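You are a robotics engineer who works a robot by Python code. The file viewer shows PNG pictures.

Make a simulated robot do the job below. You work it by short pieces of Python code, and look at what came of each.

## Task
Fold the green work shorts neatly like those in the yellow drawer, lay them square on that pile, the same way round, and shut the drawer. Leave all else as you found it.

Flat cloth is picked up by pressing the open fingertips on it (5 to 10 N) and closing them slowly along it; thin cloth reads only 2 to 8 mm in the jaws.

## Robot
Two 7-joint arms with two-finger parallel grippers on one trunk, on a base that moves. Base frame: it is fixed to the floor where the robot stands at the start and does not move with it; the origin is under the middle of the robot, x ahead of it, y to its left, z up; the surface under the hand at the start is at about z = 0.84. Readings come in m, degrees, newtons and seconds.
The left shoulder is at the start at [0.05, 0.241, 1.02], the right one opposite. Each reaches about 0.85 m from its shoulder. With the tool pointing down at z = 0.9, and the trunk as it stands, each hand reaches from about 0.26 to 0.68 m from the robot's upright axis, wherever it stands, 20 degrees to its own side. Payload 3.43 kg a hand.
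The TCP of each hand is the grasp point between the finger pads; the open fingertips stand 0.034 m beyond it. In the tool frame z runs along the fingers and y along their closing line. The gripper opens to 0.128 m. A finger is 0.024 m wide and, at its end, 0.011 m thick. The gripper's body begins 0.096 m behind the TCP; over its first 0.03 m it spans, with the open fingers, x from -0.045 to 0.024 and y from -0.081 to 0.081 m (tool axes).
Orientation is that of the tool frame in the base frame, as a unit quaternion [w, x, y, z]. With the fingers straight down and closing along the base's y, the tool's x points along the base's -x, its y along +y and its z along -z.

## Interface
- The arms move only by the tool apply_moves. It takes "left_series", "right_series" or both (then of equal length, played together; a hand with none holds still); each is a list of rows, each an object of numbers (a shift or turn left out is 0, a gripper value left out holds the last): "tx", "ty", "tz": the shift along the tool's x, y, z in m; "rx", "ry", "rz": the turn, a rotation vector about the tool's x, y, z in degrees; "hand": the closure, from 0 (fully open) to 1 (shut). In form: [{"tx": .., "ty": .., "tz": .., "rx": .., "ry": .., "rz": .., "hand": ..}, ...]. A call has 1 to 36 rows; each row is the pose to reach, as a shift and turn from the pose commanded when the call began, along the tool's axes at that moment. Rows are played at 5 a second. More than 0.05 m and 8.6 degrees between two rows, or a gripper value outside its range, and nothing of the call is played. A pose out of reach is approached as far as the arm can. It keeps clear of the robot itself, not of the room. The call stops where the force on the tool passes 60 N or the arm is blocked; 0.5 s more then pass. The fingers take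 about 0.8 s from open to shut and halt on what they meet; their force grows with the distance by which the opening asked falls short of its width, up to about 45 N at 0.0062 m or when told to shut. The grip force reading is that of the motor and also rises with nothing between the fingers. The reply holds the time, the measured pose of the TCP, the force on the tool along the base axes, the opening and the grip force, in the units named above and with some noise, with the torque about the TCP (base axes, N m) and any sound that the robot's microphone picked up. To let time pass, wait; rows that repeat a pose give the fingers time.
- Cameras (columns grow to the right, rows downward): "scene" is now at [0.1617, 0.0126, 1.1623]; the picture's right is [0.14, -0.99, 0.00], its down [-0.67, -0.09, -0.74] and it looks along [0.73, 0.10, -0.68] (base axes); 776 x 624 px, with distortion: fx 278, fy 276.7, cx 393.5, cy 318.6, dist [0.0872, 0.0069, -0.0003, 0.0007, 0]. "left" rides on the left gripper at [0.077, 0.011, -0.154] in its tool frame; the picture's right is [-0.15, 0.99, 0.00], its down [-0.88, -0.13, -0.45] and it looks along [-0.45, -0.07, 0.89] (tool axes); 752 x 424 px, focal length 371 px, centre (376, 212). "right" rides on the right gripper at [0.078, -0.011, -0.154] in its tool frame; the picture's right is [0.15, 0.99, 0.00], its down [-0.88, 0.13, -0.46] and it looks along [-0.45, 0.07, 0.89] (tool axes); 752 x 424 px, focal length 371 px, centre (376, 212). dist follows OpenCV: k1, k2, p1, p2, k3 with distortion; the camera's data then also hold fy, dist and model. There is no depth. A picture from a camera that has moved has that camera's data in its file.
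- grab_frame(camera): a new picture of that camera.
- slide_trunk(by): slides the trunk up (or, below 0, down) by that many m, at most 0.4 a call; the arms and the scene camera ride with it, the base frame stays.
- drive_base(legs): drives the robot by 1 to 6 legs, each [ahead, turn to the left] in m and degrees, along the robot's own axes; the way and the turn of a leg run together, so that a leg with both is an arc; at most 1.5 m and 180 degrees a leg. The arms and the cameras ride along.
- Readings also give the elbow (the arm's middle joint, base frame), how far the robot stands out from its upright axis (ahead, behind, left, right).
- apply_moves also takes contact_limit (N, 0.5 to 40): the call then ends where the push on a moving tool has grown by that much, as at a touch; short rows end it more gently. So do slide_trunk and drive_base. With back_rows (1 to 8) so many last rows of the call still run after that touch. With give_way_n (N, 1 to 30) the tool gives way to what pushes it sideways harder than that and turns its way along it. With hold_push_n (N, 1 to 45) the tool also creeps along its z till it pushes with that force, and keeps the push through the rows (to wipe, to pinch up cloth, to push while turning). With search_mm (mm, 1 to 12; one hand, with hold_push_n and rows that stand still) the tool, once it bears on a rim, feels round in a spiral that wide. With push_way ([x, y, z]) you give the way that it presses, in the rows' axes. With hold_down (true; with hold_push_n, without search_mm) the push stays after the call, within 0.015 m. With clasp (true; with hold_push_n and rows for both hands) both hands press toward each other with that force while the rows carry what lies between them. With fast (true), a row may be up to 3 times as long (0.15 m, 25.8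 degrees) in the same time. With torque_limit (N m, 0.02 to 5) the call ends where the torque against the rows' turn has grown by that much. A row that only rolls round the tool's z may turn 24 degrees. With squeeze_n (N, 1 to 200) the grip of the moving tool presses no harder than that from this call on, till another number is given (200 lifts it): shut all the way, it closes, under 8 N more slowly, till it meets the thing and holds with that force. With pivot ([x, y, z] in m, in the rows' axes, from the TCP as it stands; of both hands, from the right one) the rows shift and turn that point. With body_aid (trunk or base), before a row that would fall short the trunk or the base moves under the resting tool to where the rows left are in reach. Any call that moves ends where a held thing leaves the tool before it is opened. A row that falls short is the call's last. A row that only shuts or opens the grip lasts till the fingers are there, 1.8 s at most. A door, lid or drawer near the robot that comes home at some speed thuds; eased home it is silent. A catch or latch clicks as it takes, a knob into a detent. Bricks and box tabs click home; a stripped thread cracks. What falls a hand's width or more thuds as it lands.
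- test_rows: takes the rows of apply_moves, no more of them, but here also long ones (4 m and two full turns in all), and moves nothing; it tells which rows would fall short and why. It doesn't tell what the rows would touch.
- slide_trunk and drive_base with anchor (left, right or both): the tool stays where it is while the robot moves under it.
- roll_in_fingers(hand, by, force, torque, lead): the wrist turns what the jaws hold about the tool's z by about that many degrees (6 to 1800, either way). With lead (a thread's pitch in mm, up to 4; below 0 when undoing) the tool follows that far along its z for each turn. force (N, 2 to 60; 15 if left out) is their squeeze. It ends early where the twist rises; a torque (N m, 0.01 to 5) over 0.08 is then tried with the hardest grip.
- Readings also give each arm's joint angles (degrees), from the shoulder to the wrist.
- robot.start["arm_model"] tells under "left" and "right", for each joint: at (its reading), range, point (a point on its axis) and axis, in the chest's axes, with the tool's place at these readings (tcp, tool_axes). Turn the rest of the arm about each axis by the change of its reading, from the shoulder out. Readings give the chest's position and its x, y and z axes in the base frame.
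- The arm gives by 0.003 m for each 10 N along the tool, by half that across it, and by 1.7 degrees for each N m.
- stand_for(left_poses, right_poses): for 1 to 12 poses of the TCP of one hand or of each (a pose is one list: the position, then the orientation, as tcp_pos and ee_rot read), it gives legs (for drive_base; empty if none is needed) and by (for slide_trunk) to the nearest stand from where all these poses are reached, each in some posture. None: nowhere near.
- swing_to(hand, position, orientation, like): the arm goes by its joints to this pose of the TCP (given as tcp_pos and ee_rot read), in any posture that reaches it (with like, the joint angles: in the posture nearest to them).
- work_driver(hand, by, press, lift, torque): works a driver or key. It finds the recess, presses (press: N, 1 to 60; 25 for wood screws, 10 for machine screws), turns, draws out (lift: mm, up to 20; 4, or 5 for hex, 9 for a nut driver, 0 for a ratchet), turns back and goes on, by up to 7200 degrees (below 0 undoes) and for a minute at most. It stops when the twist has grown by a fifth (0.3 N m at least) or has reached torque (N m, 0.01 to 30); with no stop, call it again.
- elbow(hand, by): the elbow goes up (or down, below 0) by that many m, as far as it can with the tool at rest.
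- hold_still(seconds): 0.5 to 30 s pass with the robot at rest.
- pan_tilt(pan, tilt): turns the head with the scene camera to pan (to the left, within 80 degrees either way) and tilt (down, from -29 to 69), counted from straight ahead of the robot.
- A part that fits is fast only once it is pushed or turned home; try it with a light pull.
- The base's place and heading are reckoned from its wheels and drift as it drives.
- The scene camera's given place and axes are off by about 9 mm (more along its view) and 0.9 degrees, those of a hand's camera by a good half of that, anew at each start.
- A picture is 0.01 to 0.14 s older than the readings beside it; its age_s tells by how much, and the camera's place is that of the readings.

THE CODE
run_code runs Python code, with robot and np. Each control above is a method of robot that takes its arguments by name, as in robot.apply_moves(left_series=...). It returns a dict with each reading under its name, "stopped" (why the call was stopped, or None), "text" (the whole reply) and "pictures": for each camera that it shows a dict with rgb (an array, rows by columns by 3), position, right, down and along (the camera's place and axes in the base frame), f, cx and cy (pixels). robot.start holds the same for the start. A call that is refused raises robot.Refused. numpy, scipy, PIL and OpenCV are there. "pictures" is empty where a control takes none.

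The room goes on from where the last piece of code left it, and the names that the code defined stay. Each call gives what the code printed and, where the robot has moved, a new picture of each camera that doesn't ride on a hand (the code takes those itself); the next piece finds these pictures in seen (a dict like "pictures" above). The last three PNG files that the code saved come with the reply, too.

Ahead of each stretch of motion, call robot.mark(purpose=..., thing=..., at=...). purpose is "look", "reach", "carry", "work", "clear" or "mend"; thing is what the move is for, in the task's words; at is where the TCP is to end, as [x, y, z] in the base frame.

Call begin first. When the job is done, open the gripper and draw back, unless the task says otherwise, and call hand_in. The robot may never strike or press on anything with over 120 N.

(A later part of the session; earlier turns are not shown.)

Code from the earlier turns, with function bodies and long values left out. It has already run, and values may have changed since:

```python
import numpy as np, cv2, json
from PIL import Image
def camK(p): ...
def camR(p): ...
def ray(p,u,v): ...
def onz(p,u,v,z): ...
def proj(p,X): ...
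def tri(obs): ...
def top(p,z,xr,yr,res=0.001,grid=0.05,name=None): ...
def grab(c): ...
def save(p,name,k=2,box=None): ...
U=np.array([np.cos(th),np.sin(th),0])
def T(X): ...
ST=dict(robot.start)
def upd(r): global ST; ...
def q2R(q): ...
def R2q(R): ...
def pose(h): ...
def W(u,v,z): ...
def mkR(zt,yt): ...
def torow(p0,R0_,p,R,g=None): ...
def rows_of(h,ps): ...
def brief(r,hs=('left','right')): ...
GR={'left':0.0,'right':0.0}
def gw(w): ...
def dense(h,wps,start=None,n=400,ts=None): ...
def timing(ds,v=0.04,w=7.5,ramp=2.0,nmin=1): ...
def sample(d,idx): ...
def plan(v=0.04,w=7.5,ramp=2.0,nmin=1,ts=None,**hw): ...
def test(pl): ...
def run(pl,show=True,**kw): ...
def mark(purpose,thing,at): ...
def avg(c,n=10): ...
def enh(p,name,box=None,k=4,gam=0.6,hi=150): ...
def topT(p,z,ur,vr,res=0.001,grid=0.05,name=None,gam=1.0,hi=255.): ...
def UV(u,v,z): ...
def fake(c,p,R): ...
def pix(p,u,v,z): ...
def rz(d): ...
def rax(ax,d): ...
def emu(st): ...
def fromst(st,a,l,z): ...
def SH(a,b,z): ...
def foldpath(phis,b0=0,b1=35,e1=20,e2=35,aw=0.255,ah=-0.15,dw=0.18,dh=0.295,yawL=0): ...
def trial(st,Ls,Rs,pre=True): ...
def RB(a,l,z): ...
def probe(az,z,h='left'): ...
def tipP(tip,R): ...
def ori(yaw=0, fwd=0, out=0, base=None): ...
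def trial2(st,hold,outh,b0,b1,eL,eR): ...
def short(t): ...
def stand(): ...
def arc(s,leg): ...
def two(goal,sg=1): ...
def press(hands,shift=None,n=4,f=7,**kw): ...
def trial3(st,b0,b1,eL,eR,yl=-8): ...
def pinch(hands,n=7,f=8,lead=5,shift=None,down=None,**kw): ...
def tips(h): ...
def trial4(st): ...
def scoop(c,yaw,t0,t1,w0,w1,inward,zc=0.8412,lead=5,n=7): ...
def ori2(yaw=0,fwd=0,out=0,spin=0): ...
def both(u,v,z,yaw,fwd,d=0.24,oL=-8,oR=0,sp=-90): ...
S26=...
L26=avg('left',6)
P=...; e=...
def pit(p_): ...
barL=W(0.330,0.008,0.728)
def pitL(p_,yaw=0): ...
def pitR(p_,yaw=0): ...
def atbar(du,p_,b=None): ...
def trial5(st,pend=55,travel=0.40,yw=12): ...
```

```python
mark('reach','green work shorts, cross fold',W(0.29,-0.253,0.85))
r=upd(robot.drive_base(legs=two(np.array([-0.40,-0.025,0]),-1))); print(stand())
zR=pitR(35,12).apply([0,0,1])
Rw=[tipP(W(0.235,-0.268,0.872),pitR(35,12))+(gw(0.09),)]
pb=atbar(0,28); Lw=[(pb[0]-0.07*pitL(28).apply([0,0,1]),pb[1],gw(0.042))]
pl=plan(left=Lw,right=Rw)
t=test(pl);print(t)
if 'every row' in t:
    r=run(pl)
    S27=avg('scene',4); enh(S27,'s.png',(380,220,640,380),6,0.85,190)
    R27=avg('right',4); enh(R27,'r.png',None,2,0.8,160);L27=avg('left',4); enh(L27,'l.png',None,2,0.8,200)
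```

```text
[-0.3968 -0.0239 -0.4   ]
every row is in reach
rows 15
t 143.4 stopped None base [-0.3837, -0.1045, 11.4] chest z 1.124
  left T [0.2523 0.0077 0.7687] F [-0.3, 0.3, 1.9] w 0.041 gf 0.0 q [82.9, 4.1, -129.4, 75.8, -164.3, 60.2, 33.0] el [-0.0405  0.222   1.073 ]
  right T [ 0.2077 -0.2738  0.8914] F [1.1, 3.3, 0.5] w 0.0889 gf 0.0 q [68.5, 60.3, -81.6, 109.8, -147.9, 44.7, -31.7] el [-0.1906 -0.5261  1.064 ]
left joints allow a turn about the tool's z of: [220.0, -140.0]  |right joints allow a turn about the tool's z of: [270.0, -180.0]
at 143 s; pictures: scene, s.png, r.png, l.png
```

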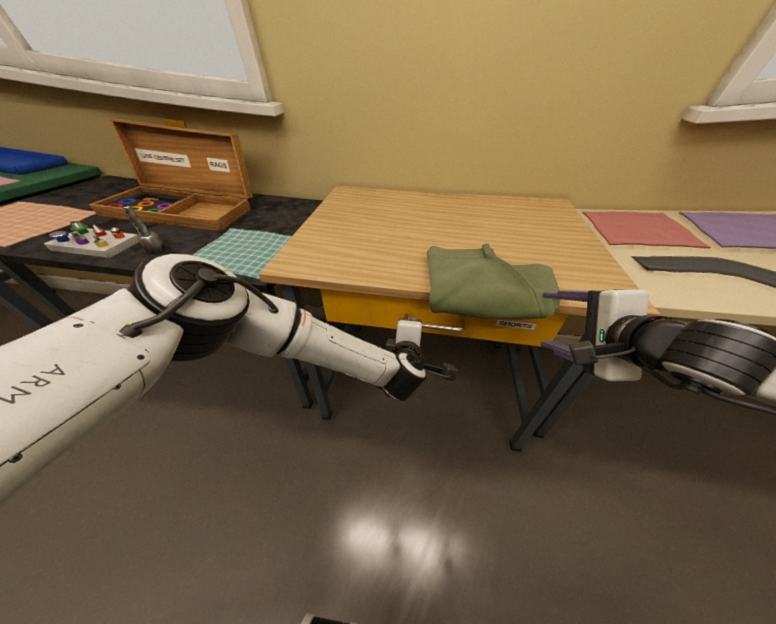

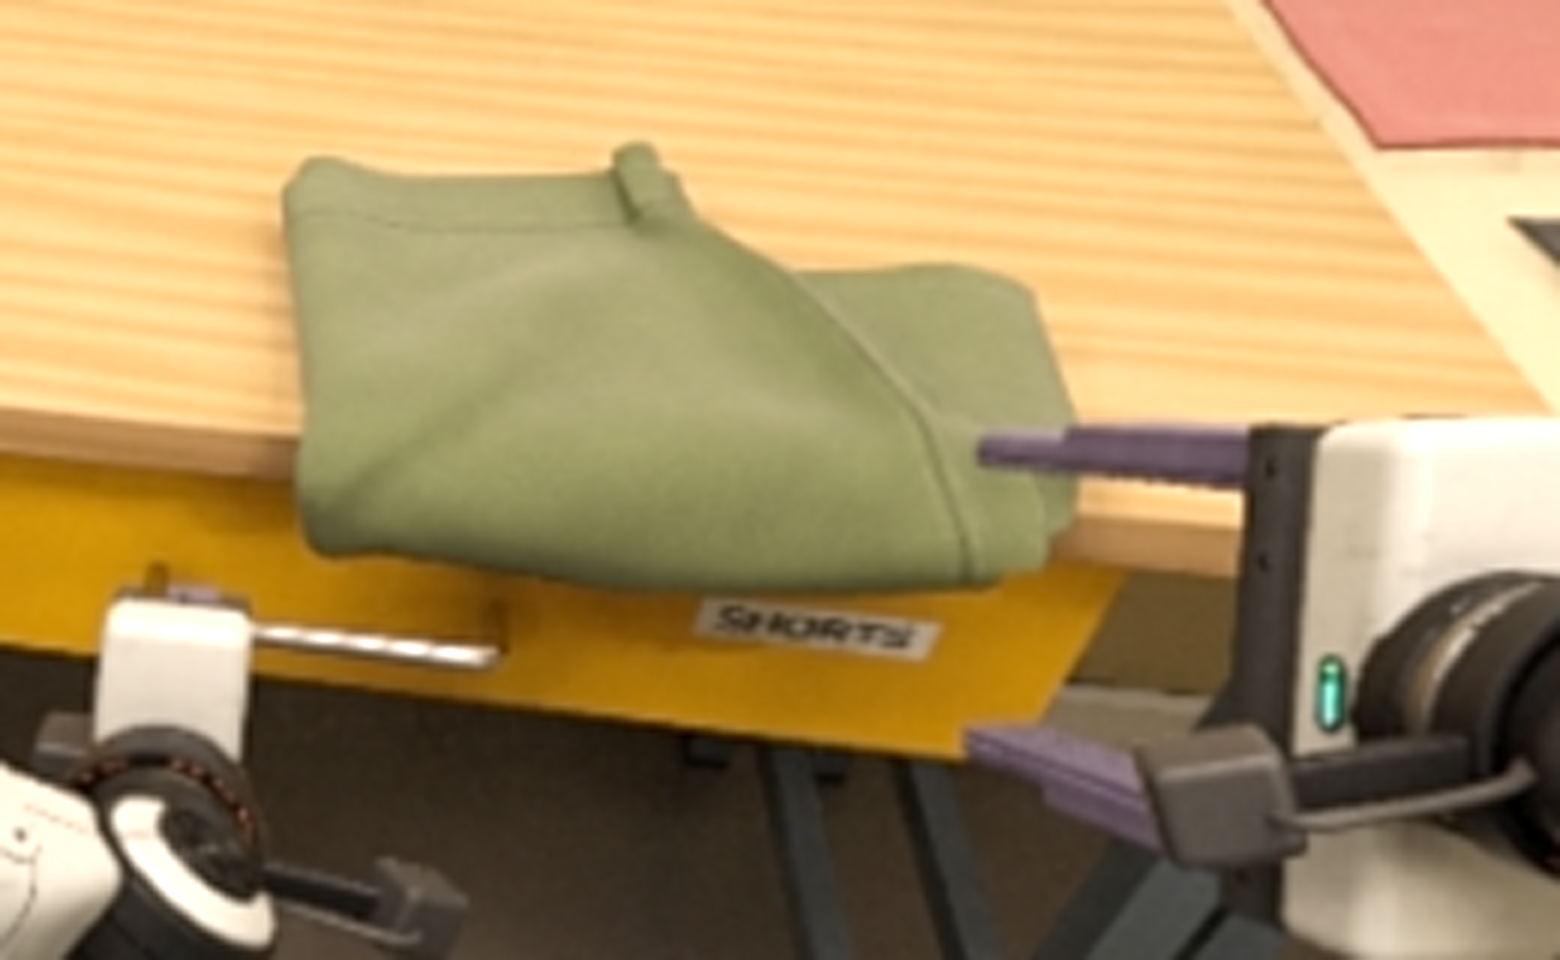

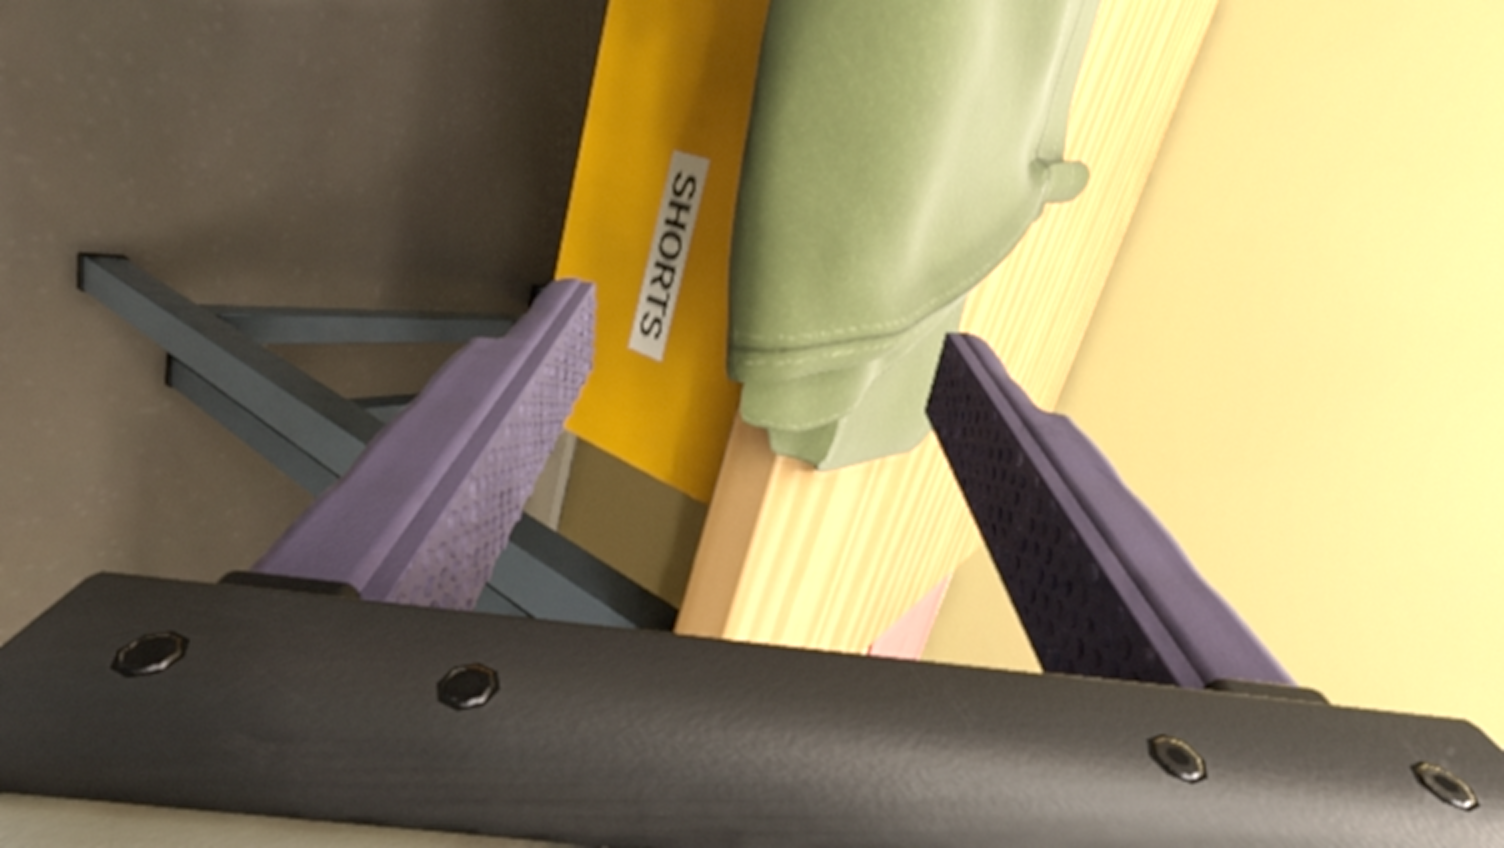

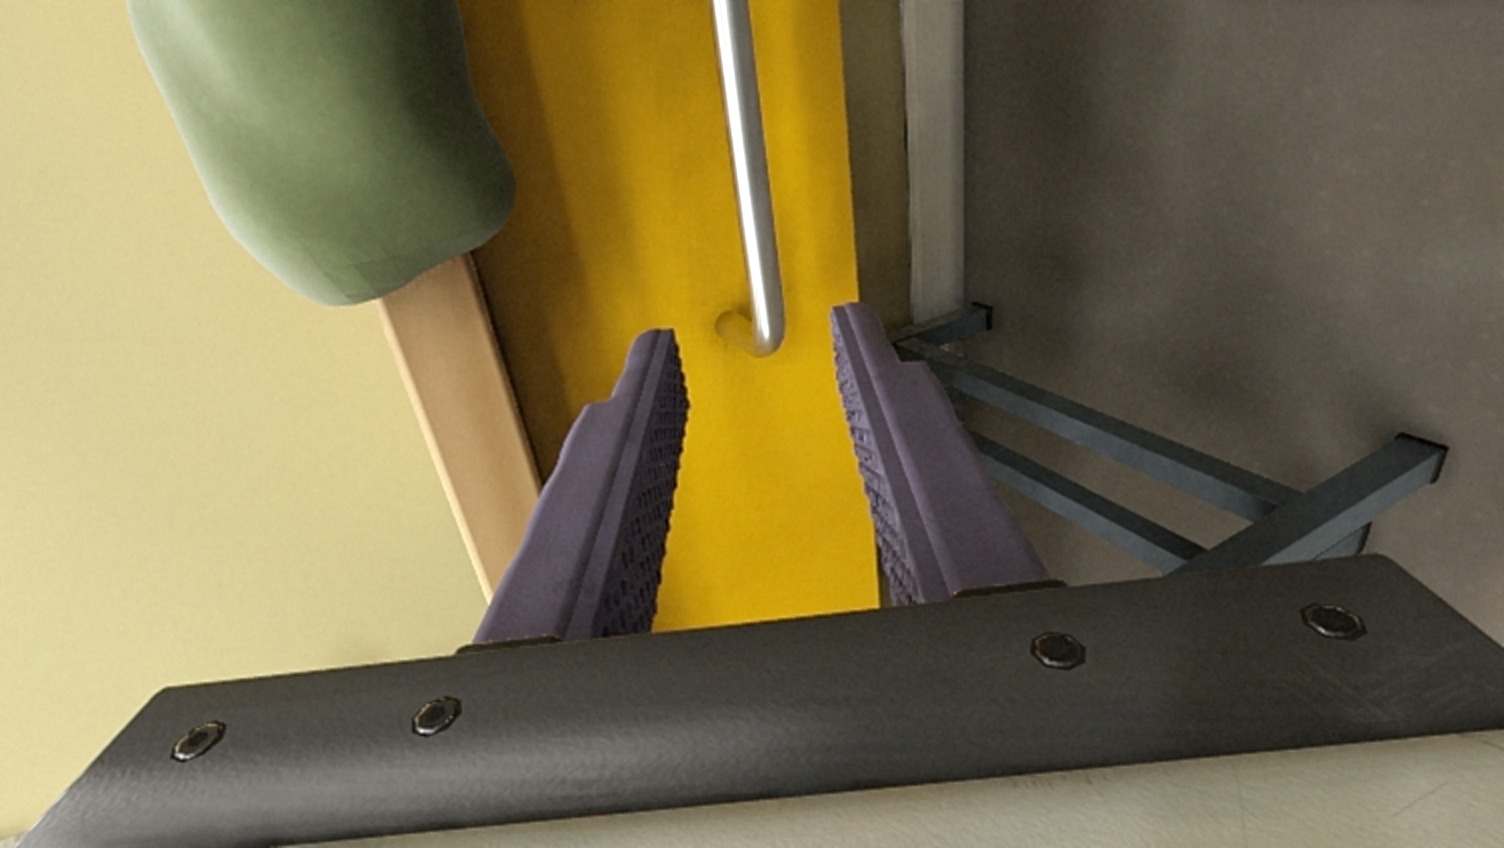

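```python
print('bar',[T(onz(L27,u/2,v/2,0.728)) for u,v in [(768,338),(731,5)]])
print('bar tri',tri([(S27,380+493/6,220+657/6),(R27,0,0)])[1] if False else '', T(onz(S27,380+493/6,220+657/6,0.728)))
print('edge R',[T(onz(R27,u/2,v/2,0.84)) for u,v in [(780,457),(724,638)]],'under',[T(onz(R27,u/2,v/2,0.815)) for u,v in [(737,420),(676,633)]])
def online(p,u,v,u0): o,d=ray(p,u,v); return T(o+d*(u0-o@U)/(d@U))
print('edge L',[online(L27,u/2,v/2,0.331) for u,v in [(382,300),(490,597),(472,255),(540,485)]])
print('droop L',[online(L27,u/2,v/2,0.30) for u,v in [(516,180),(460,5),(340,305)]])
print('edge S',[T(onz(S27,u,v,0.84)) for u,v in [(400,289),(600,303.5)]])
for a,b in [((380+967/6,220+580/6),(731/2,352/2)),((380+1040/6,220+565/6),(745/2,417/2)),((380+925/6,220+420/6),(900/2,335/2)),((380+630/6,220+148/6),(1085/2,175/2))]:
    P,e=tri([(S27,*a),(R27,*b)]); print(T(P),np.round(e,4))
```

```text
bar [array([0.3216, 0.0172, 0.728 ]), array([ 0.3151, -0.0807,  0.728 ])]
bar tri  [ 0.3246 -0.127   0.728 ]
edge R [array([ 0.3368, -0.3248,  0.84  ]), array([ 0.3349, -0.4164,  0.84  ])] under [array([ 0.3361, -0.3174,  0.815 ]), array([ 0.3342, -0.4281,  0.815 ])]
edge L [array([ 0.331 , -0.0243,  0.8361]), array([0.331 , 0.0776, 0.8379]), array([ 0.331 , -0.0302,  0.8103]), array([0.331 , 0.0449, 0.8119])]
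droop L [array([ 0.3   , -0.0502,  0.7985]), array([ 0.3   , -0.0869,  0.8   ]), array([ 0.3   , -0.032 ,  0.8441])]
edge S [array([0.3366, 0.0467, 0.84  ]), array([ 0.3363, -0.4141,  0.84  ])]
[ 0.2657 -0.2732  0.846 ] [0.0002 0.0002]
[ 0.2569 -0.2888  0.8627] [0.0001 0.0001]
[ 0.3107 -0.2559  0.8836] [0.0005 0.0005]
[ 0.5064 -0.1683  0.886 ] [0.0021 0.0021]
at 143 s; pictures: none, as the robot has not moved
```

```python
barL=W(0.333,0.0,0.7258)
gR=tipP(W(0.324,-0.252,0.843),pitR(35,12)); pb=atbar(0,28)
pl=plan(v=0.024,ts=[0,1,2.2],left=[(pb[0]-0.04*pitL(28).apply([0,0,1]),pb[1],gw(0.04)),pb+(gw(0.036),)],right=[tipP(W(0.272,-0.262,0.863),pitR(35,12))+(gw(0.125),),gR+(gw(0.12),)])
t=test(pl);print(t)
if 'every row' in t:
    mark('reach','green work shorts and yellow drawer handle',gR[0])
    r=run(pl); Ra=grab('right')
    if not r['stopped']:
        n=3
        r=run({'left':[pb+(1.0,)]*n,'right':[gR+(g,) for g in (gw(0.06),gw(0.025),1.0)]})
    R28=avg('right',3); L28=avg('left',2)
    Image.fromarray(np.vstack([Ra['rgb'],R28['rgb']])).resize((1354,1526)).save('r.png'); save(L28,'l.png',1.3)
    S28=avg('scene',4); enh(S28,'s.png',(380,220,640,380),6,0.85,190)
```

```text
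every row is in reach
rows 6
t 145.2 stopped None base [-0.3837, -0.1045, 11.4] chest z 1.124
  left T [3.166e-01 3.000e-04 7.346e-01] F [0.4, -0.2, 2.1] w 0.0381 gf 0.1 q [73.9, -4.5, -129.2, 46.5, -162.0, 44.1, 26.7] el [-0.0554  0.175   1.027 ]
  right T [ 0.297  -0.2578  0.8626] F [0.5, 3.0, -0.1] w 0.1204 gf 0.1 q [69.5, 45.3, -82.4, 85.4, -143.2, 37.1, -39.9] el [-0.1315 -0.4731  1.045 ]
left joints allow a turn about the tool's z of: [210.0, -150.0]  |right joints allow a turn about the tool's z of: [270.0, -190.0]
rows 3
t 148.1 stopped None base [-0.3837, -0.1045, 11.4] chest z 1.124
  left T [ 3.167e-01 -2.000e-04  7.315e-01] F [-2.0, 0.3, -0.1] w 0.0117 gf 45.1 q [73.6, -4.4, -129.1, 46.1, -162.6, 43.2, 27.2] el [-0.0554  0.175   1.025 ]
  right T [ 0.2966 -0.2575  0.8652] F [-0.5, 3.1, 4.1] w 0.0112 gf 45.3 q [69.3, 45.6, -82.0, 85.8, -143.4, 36.9, -39.7] el [-0.1329 -0.4749  1.045 ]
left joints allow a turn about the tool's z of: [210.0, -140.0]  |right joints allow a turn about the tool's z of: [270.0, -190.0]
at 148 s; pictures: scene, r.png, l.png, s.png
```

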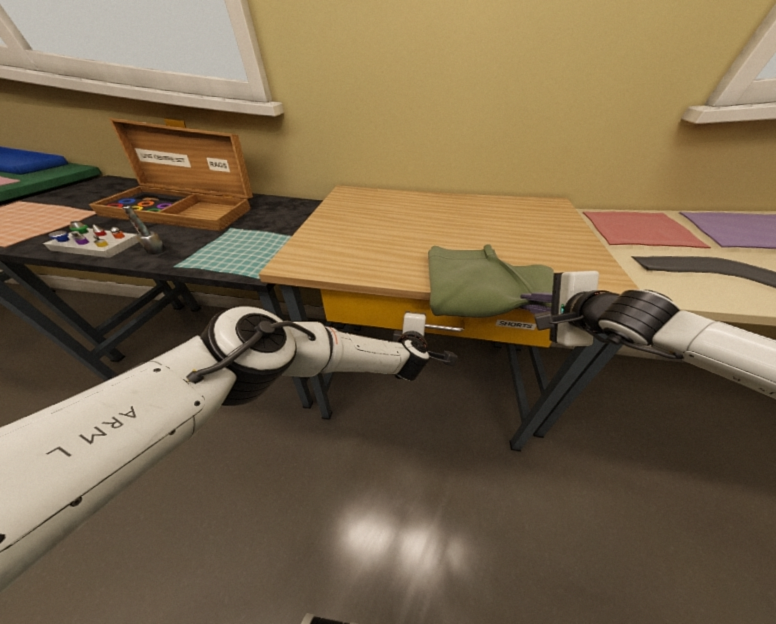

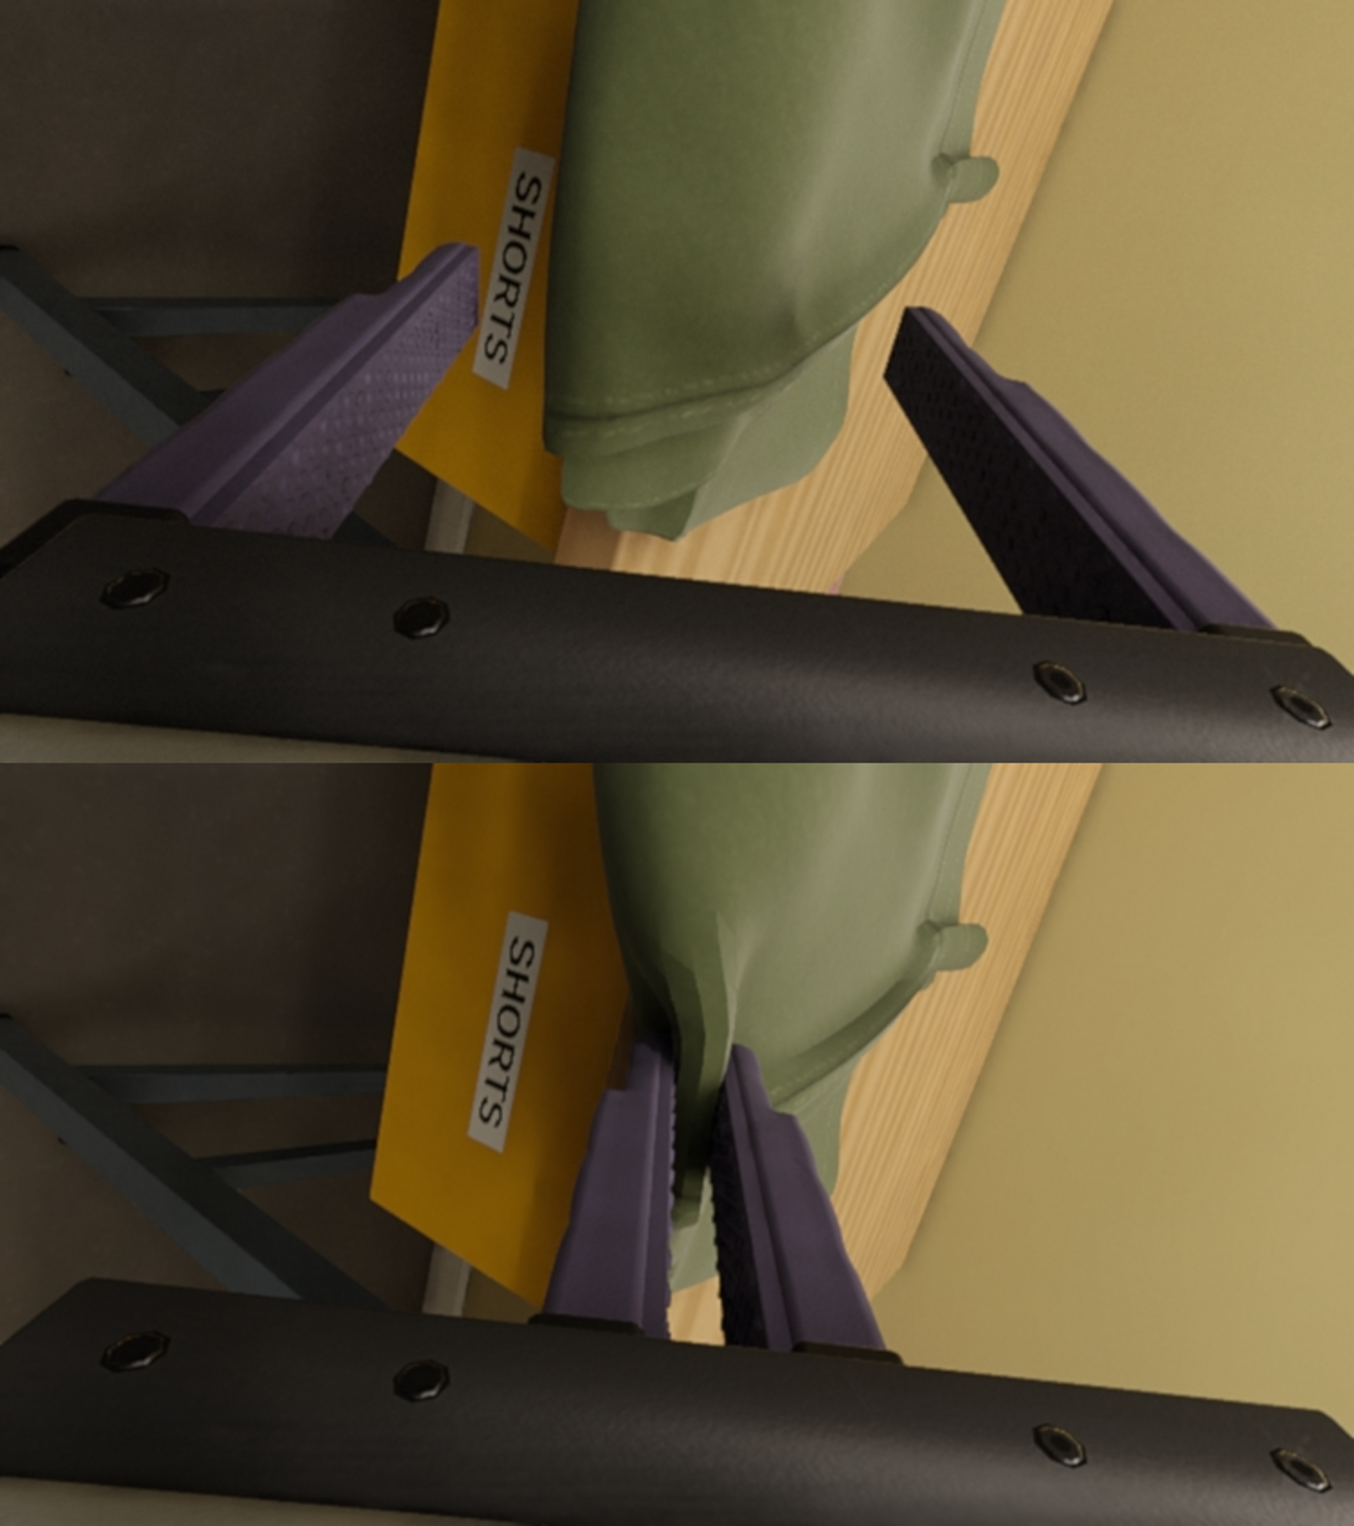

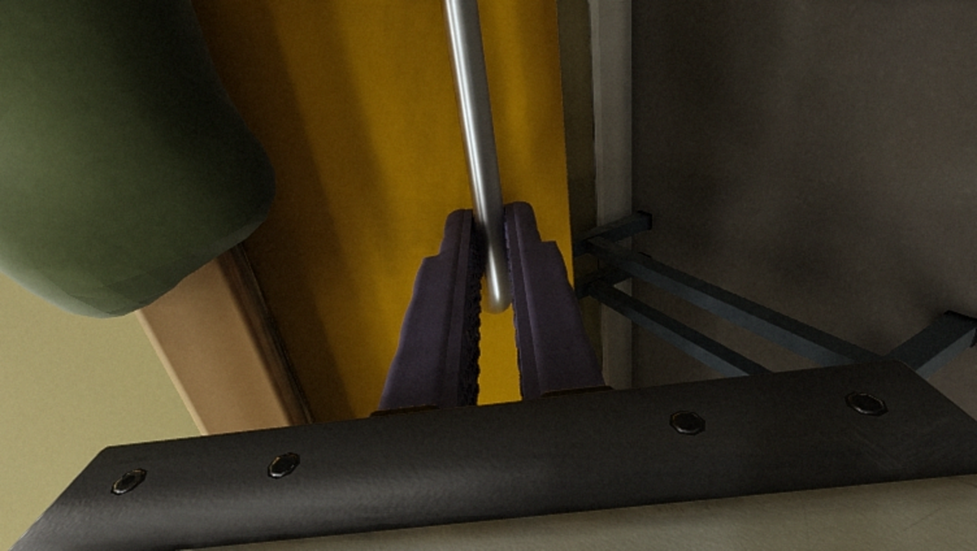

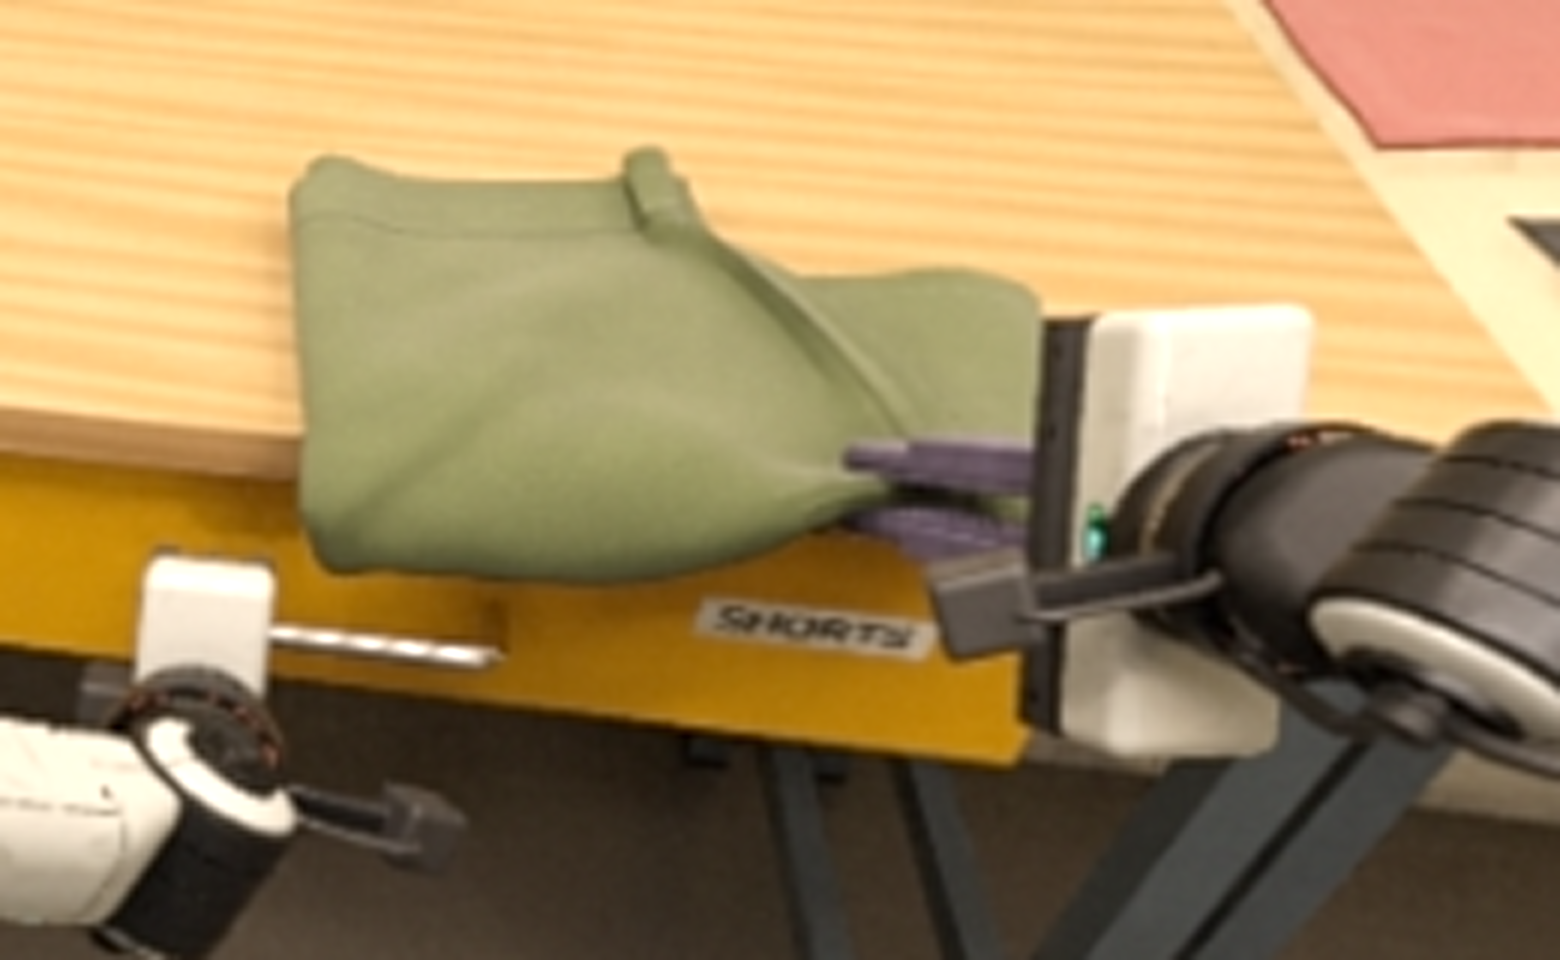

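```python
hR=tipP(W(0.328,-0.252,0.868),pitR(38,12))
p,R=pose('left'); barL=p+R.apply([0,0,0.018]); print(T(barL)); shutL=(p.copy(),R)
dl=dense('left',[atbar(0.13,28)+(1.0,)]); idx=timing([dl],0.018,7,2.5); Lp=[(p,R,1.0)]+sample(dl,idx)
dr=dense('right',[hR+(1.0,)]); Rp=sample(dr,np.linspace(0,399,4)[1:]); Rp+= [Rp[-1]]*(len(Lp)-len(Rp))
pl={'left':Lp,'right':Rp}
t=test(pl);print(t)
if 'every row' in t:
    mark('work','yellow drawer',Lp[-1][0])
    r=run(pl,give_way_n=10)
    S29=avg('scene',4); enh(S29,'s.png',(300,220,640,420),4.5,0.85,190); L29=avg('left',2); save(L29,'l.png',1.3)
```

```text
[ 3.325e-01 -3.000e-04  7.230e-01]
every row is in reach
rows 11
t 150.7 stopped None base [-0.3837, -0.1045, 11.4] chest z 1.124
  left T [0.1903 0.0015 0.7314] F [6.8, 2.7, -2.2] w 0.0117 gf 44.9 q [82.5, -0.1, -138.2, 83.5, -165.7, 68.5, 44.9] el [-0.0418  0.2008  1.069 ]
  right T [ 0.3025 -0.258   0.8854] F [1.8, 3.1, 0.6] w 0.0107 gf 44.8 q [74.3, 44.4, -83.0, 84.3, -134.2, 41.7, -45.9] el [-0.1227 -0.4698  1.063 ]
left joints allow a turn about the tool's z of: [220.0, -120.0]  |right joints allow a turn about the tool's z of: [270.0, -180.0]
at 151 s; pictures: scene, s.png, l.png
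```

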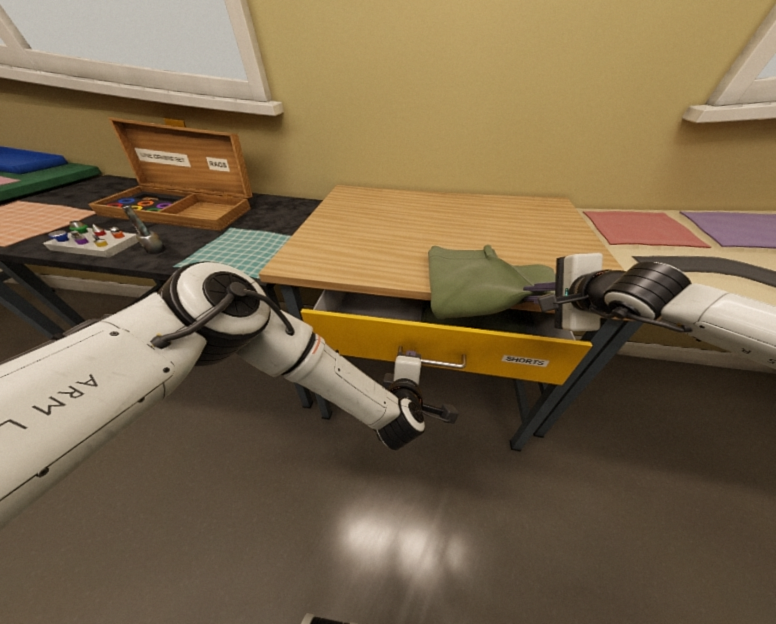

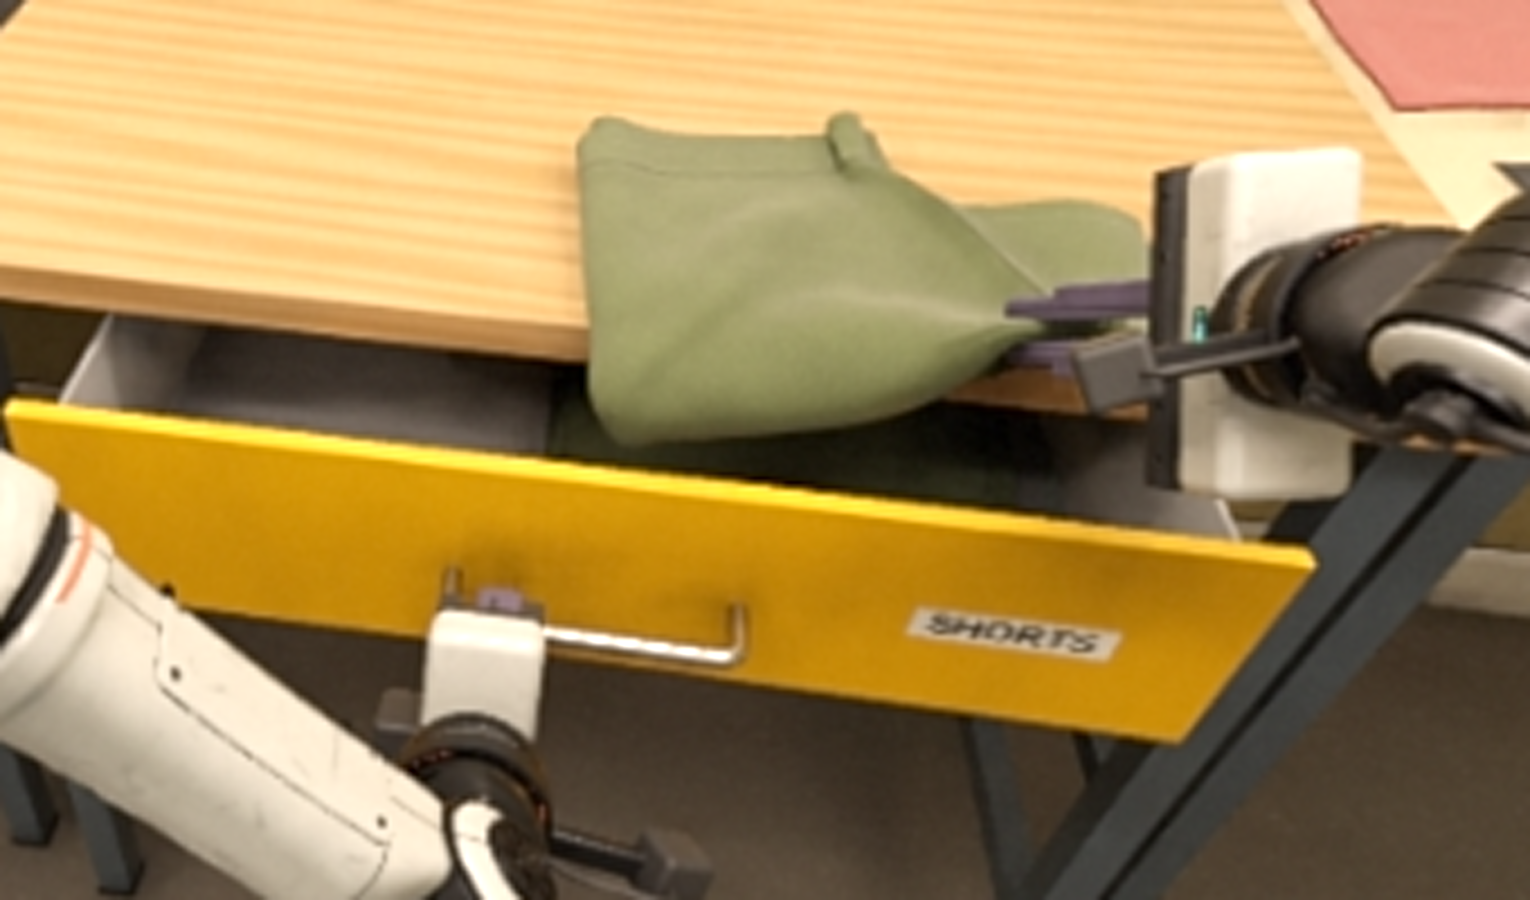

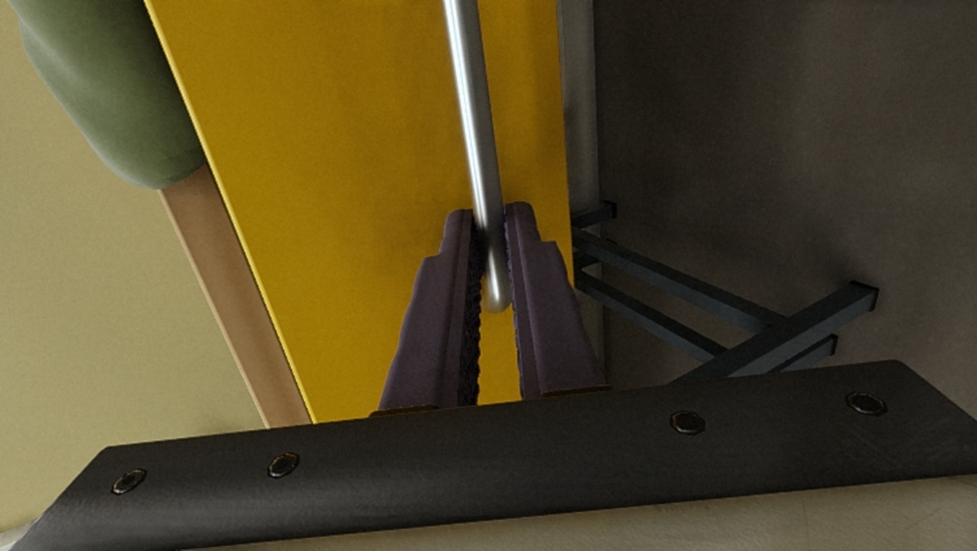

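```python
print(GR, tips('left'), tips('right'))
ps=grab('scene'); save(ps,'s.png',2)
pl_=grab('left'); save(pl_,'l.png',1)
pr_=grab('right'); save(pr_,'r.png',1)
```

```text
{'left': 1.0, 'right': 1.0} [0.2204 0.0012 0.7154] [ 0.3287 -0.2527  0.8643]
at 151 s; pictures: s.png, l.png, r.png
```

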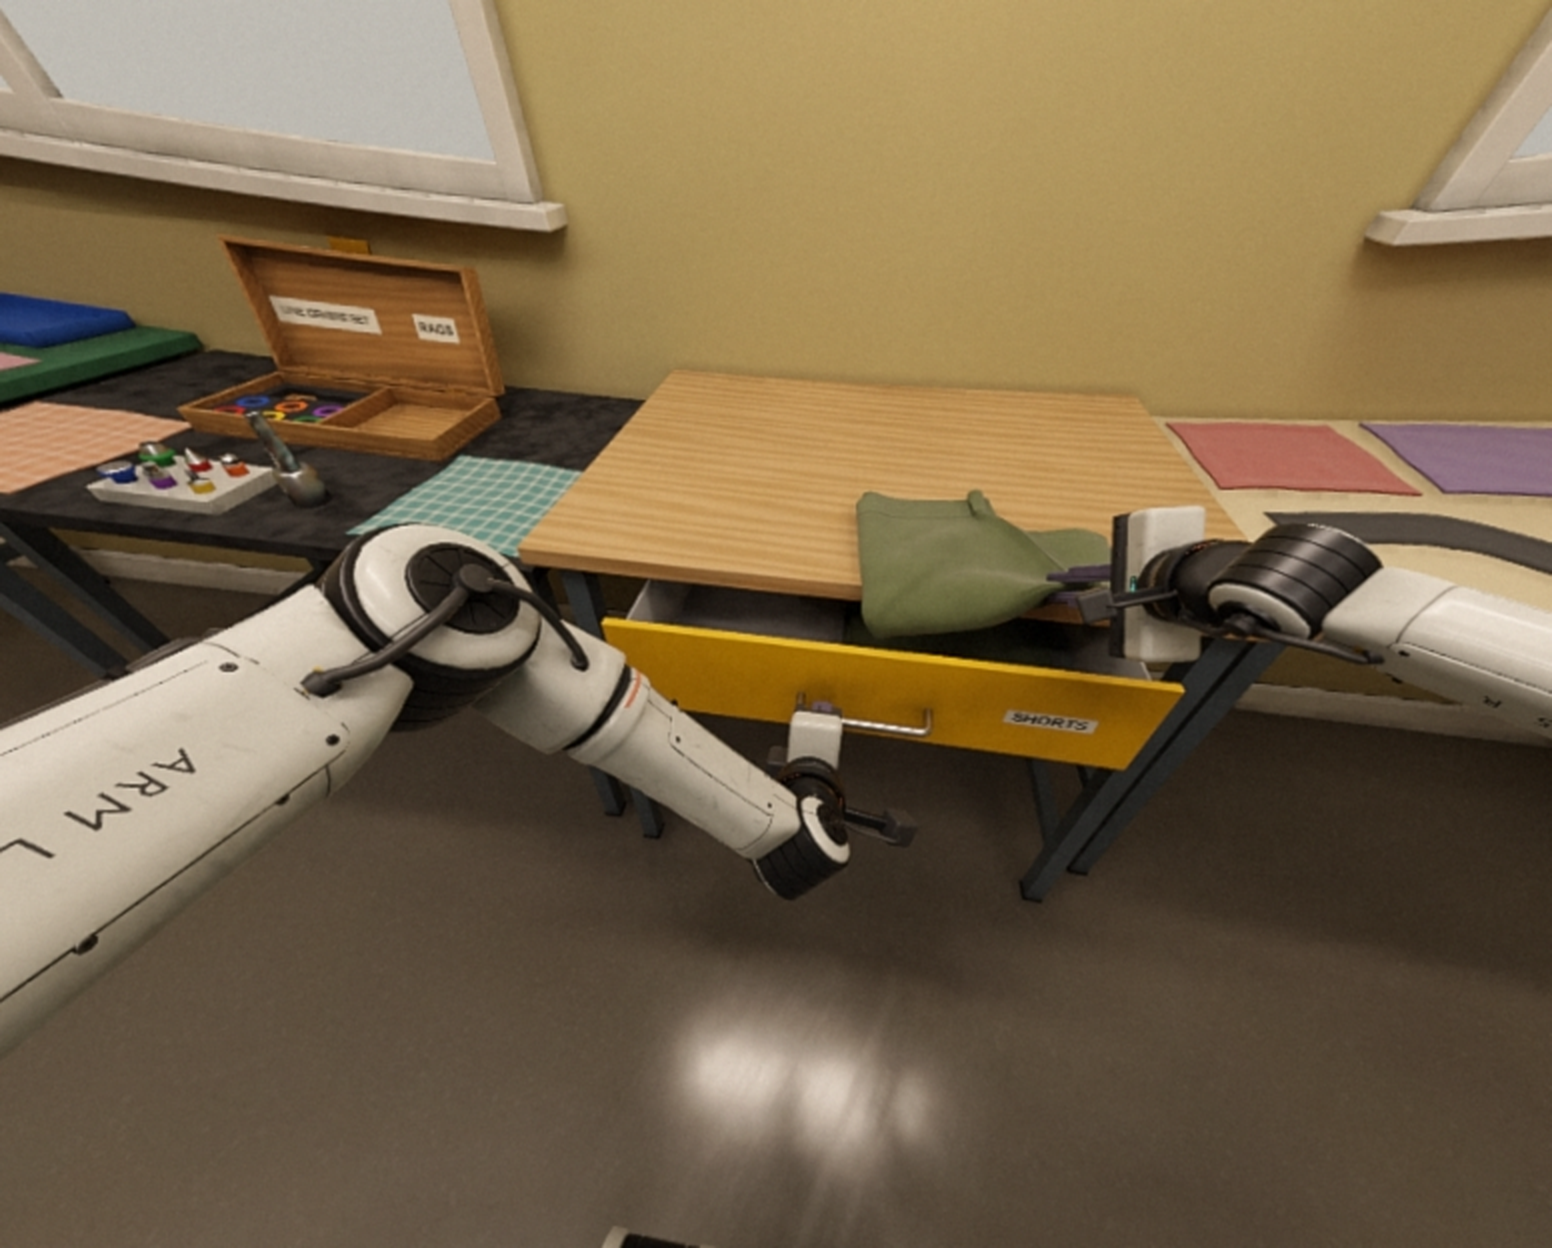

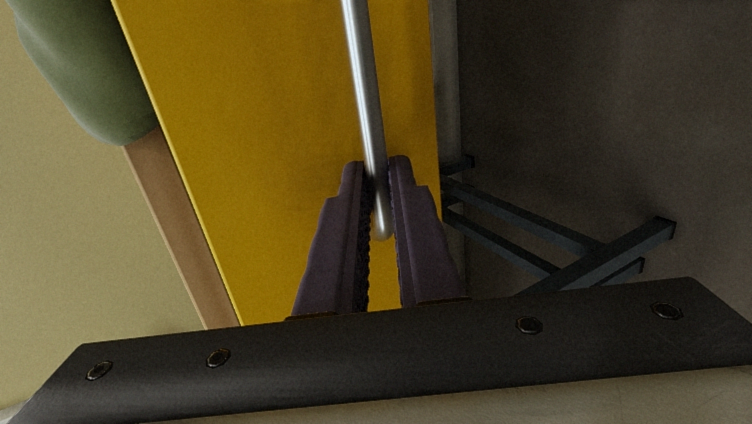

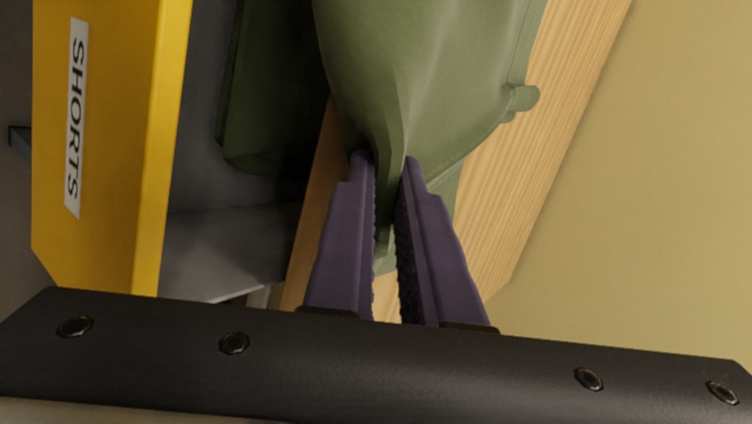

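```python
print({k:v for k,v in ST.items() if 'stands' in k or 'chest' in k or 'trunk' in k})
print(T(barL), T(atbar(0.126,28)[0]), T(pose('left')[0]))
pl=plan(v=0.03,left=[(*atbar(0.19,33),None),(*atbar(0.255,40),None)])
print(len(pl['left']), short(test(pl)))
pl2=plan(v=0.03,left=[(*atbar(0.19,33),None),(*atbar(0.255,40),None),(*atbar(0.33,48),None),(*atbar(0.40,55),None),(*atbar(0.45,60),None)])
print(short(test(pl2)))
```

```text
{'trunk travel left (down, up)': [-0.294, 0.107], 'stands out': [0.74, 0.28, 0.3, 0.51], 'chest position': [-0.3837, -0.1053, 1.124], 'chest axes': [[0.9798, 0.2001, -0.0013], [-0.2001, 0.9798, -0.0001], [0.0012, 0.0004, 1.0]]}
[ 3.325e-01 -3.000e-04  7.230e-01] [ 1.906e-01 -3.000e-04  7.314e-01] [0.1903 0.0015 0.7314]
7 every row is in reach
left hand would fall short: row 11, 12, 13 (row 11: the arm would meet the robot's body; short by 0.006 m and 1.0 degrees
at 151 s; pictures: scene
```

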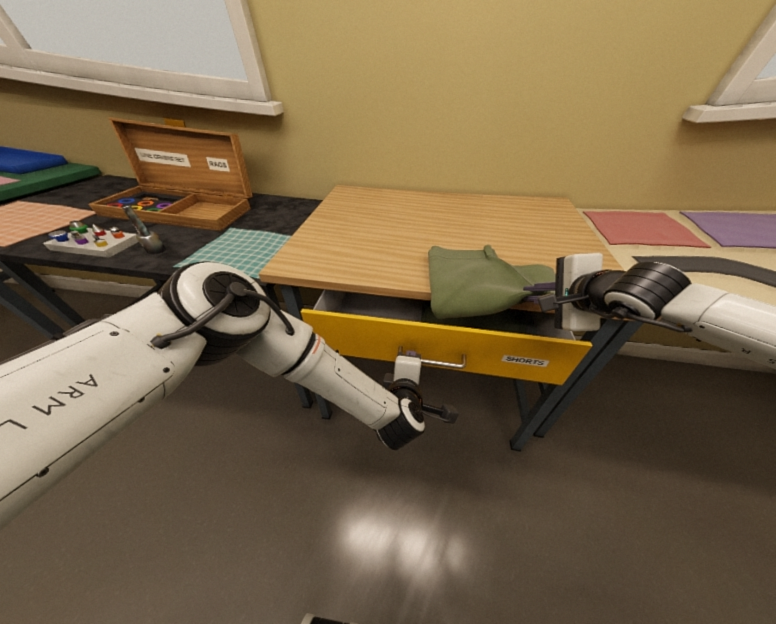

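```python
mark('work','yellow drawer',atbar(0.42,57)[0])
r=run(pl,give_way_n=10)
pl2=plan(v=0.02,ramp=0.5,left=[(*atbar(0.33,48),None),(*atbar(0.40,55),None),(*atbar(0.42,58),None)])
print(short(test(pl2)))
r=run(pl2,give_way_n=10,contact_limit=16)
ps=grab('scene'); save(ps,'s.png',2)
pl_=grab('left'); save(pl_,'l.png',1)
pr_=grab('right'); save(pr_,'r.png',1)
```

```text
rows 7
t 152.6 stopped None base [-0.3837, -0.1045, 11.4] chest z 1.1213
  left T [0.065  0.0025 0.7347] F [4.5, 8.9, -6.5] w 0.0117 gf 44.8 q [85.6, 0.9, -134.7, 106.7, -155.5, 82.5, 46.0] el [-0.0388  0.2053  1.083 ]
left joints allow a turn about the tool's z of: [230.0, -140.0]
every row is in reach
rows 9
t 159.4 stopped None base [-0.3837, -0.1045, 11.4] chest z 1.1213
  left T [-0.0938  0.0048  0.7396] F [5.8, 6.8, 0.2] w 0.0117 gf 45.1 q [81.6, 0.8, -127.6, 127.0, -144.0, 92.6, 50.0] el [-0.0424  0.203   1.064 ]
left hand out of reach, approached as far as the arm can: row 9 (row 9: the arm would meet the robot's body; short by 0.002 m and 0.0 degrees)  |left joints allow a turn about the tool's z of: [80.0, -150.0]
at 159 s; pictures: scene, s.png, l.png, r.png
```

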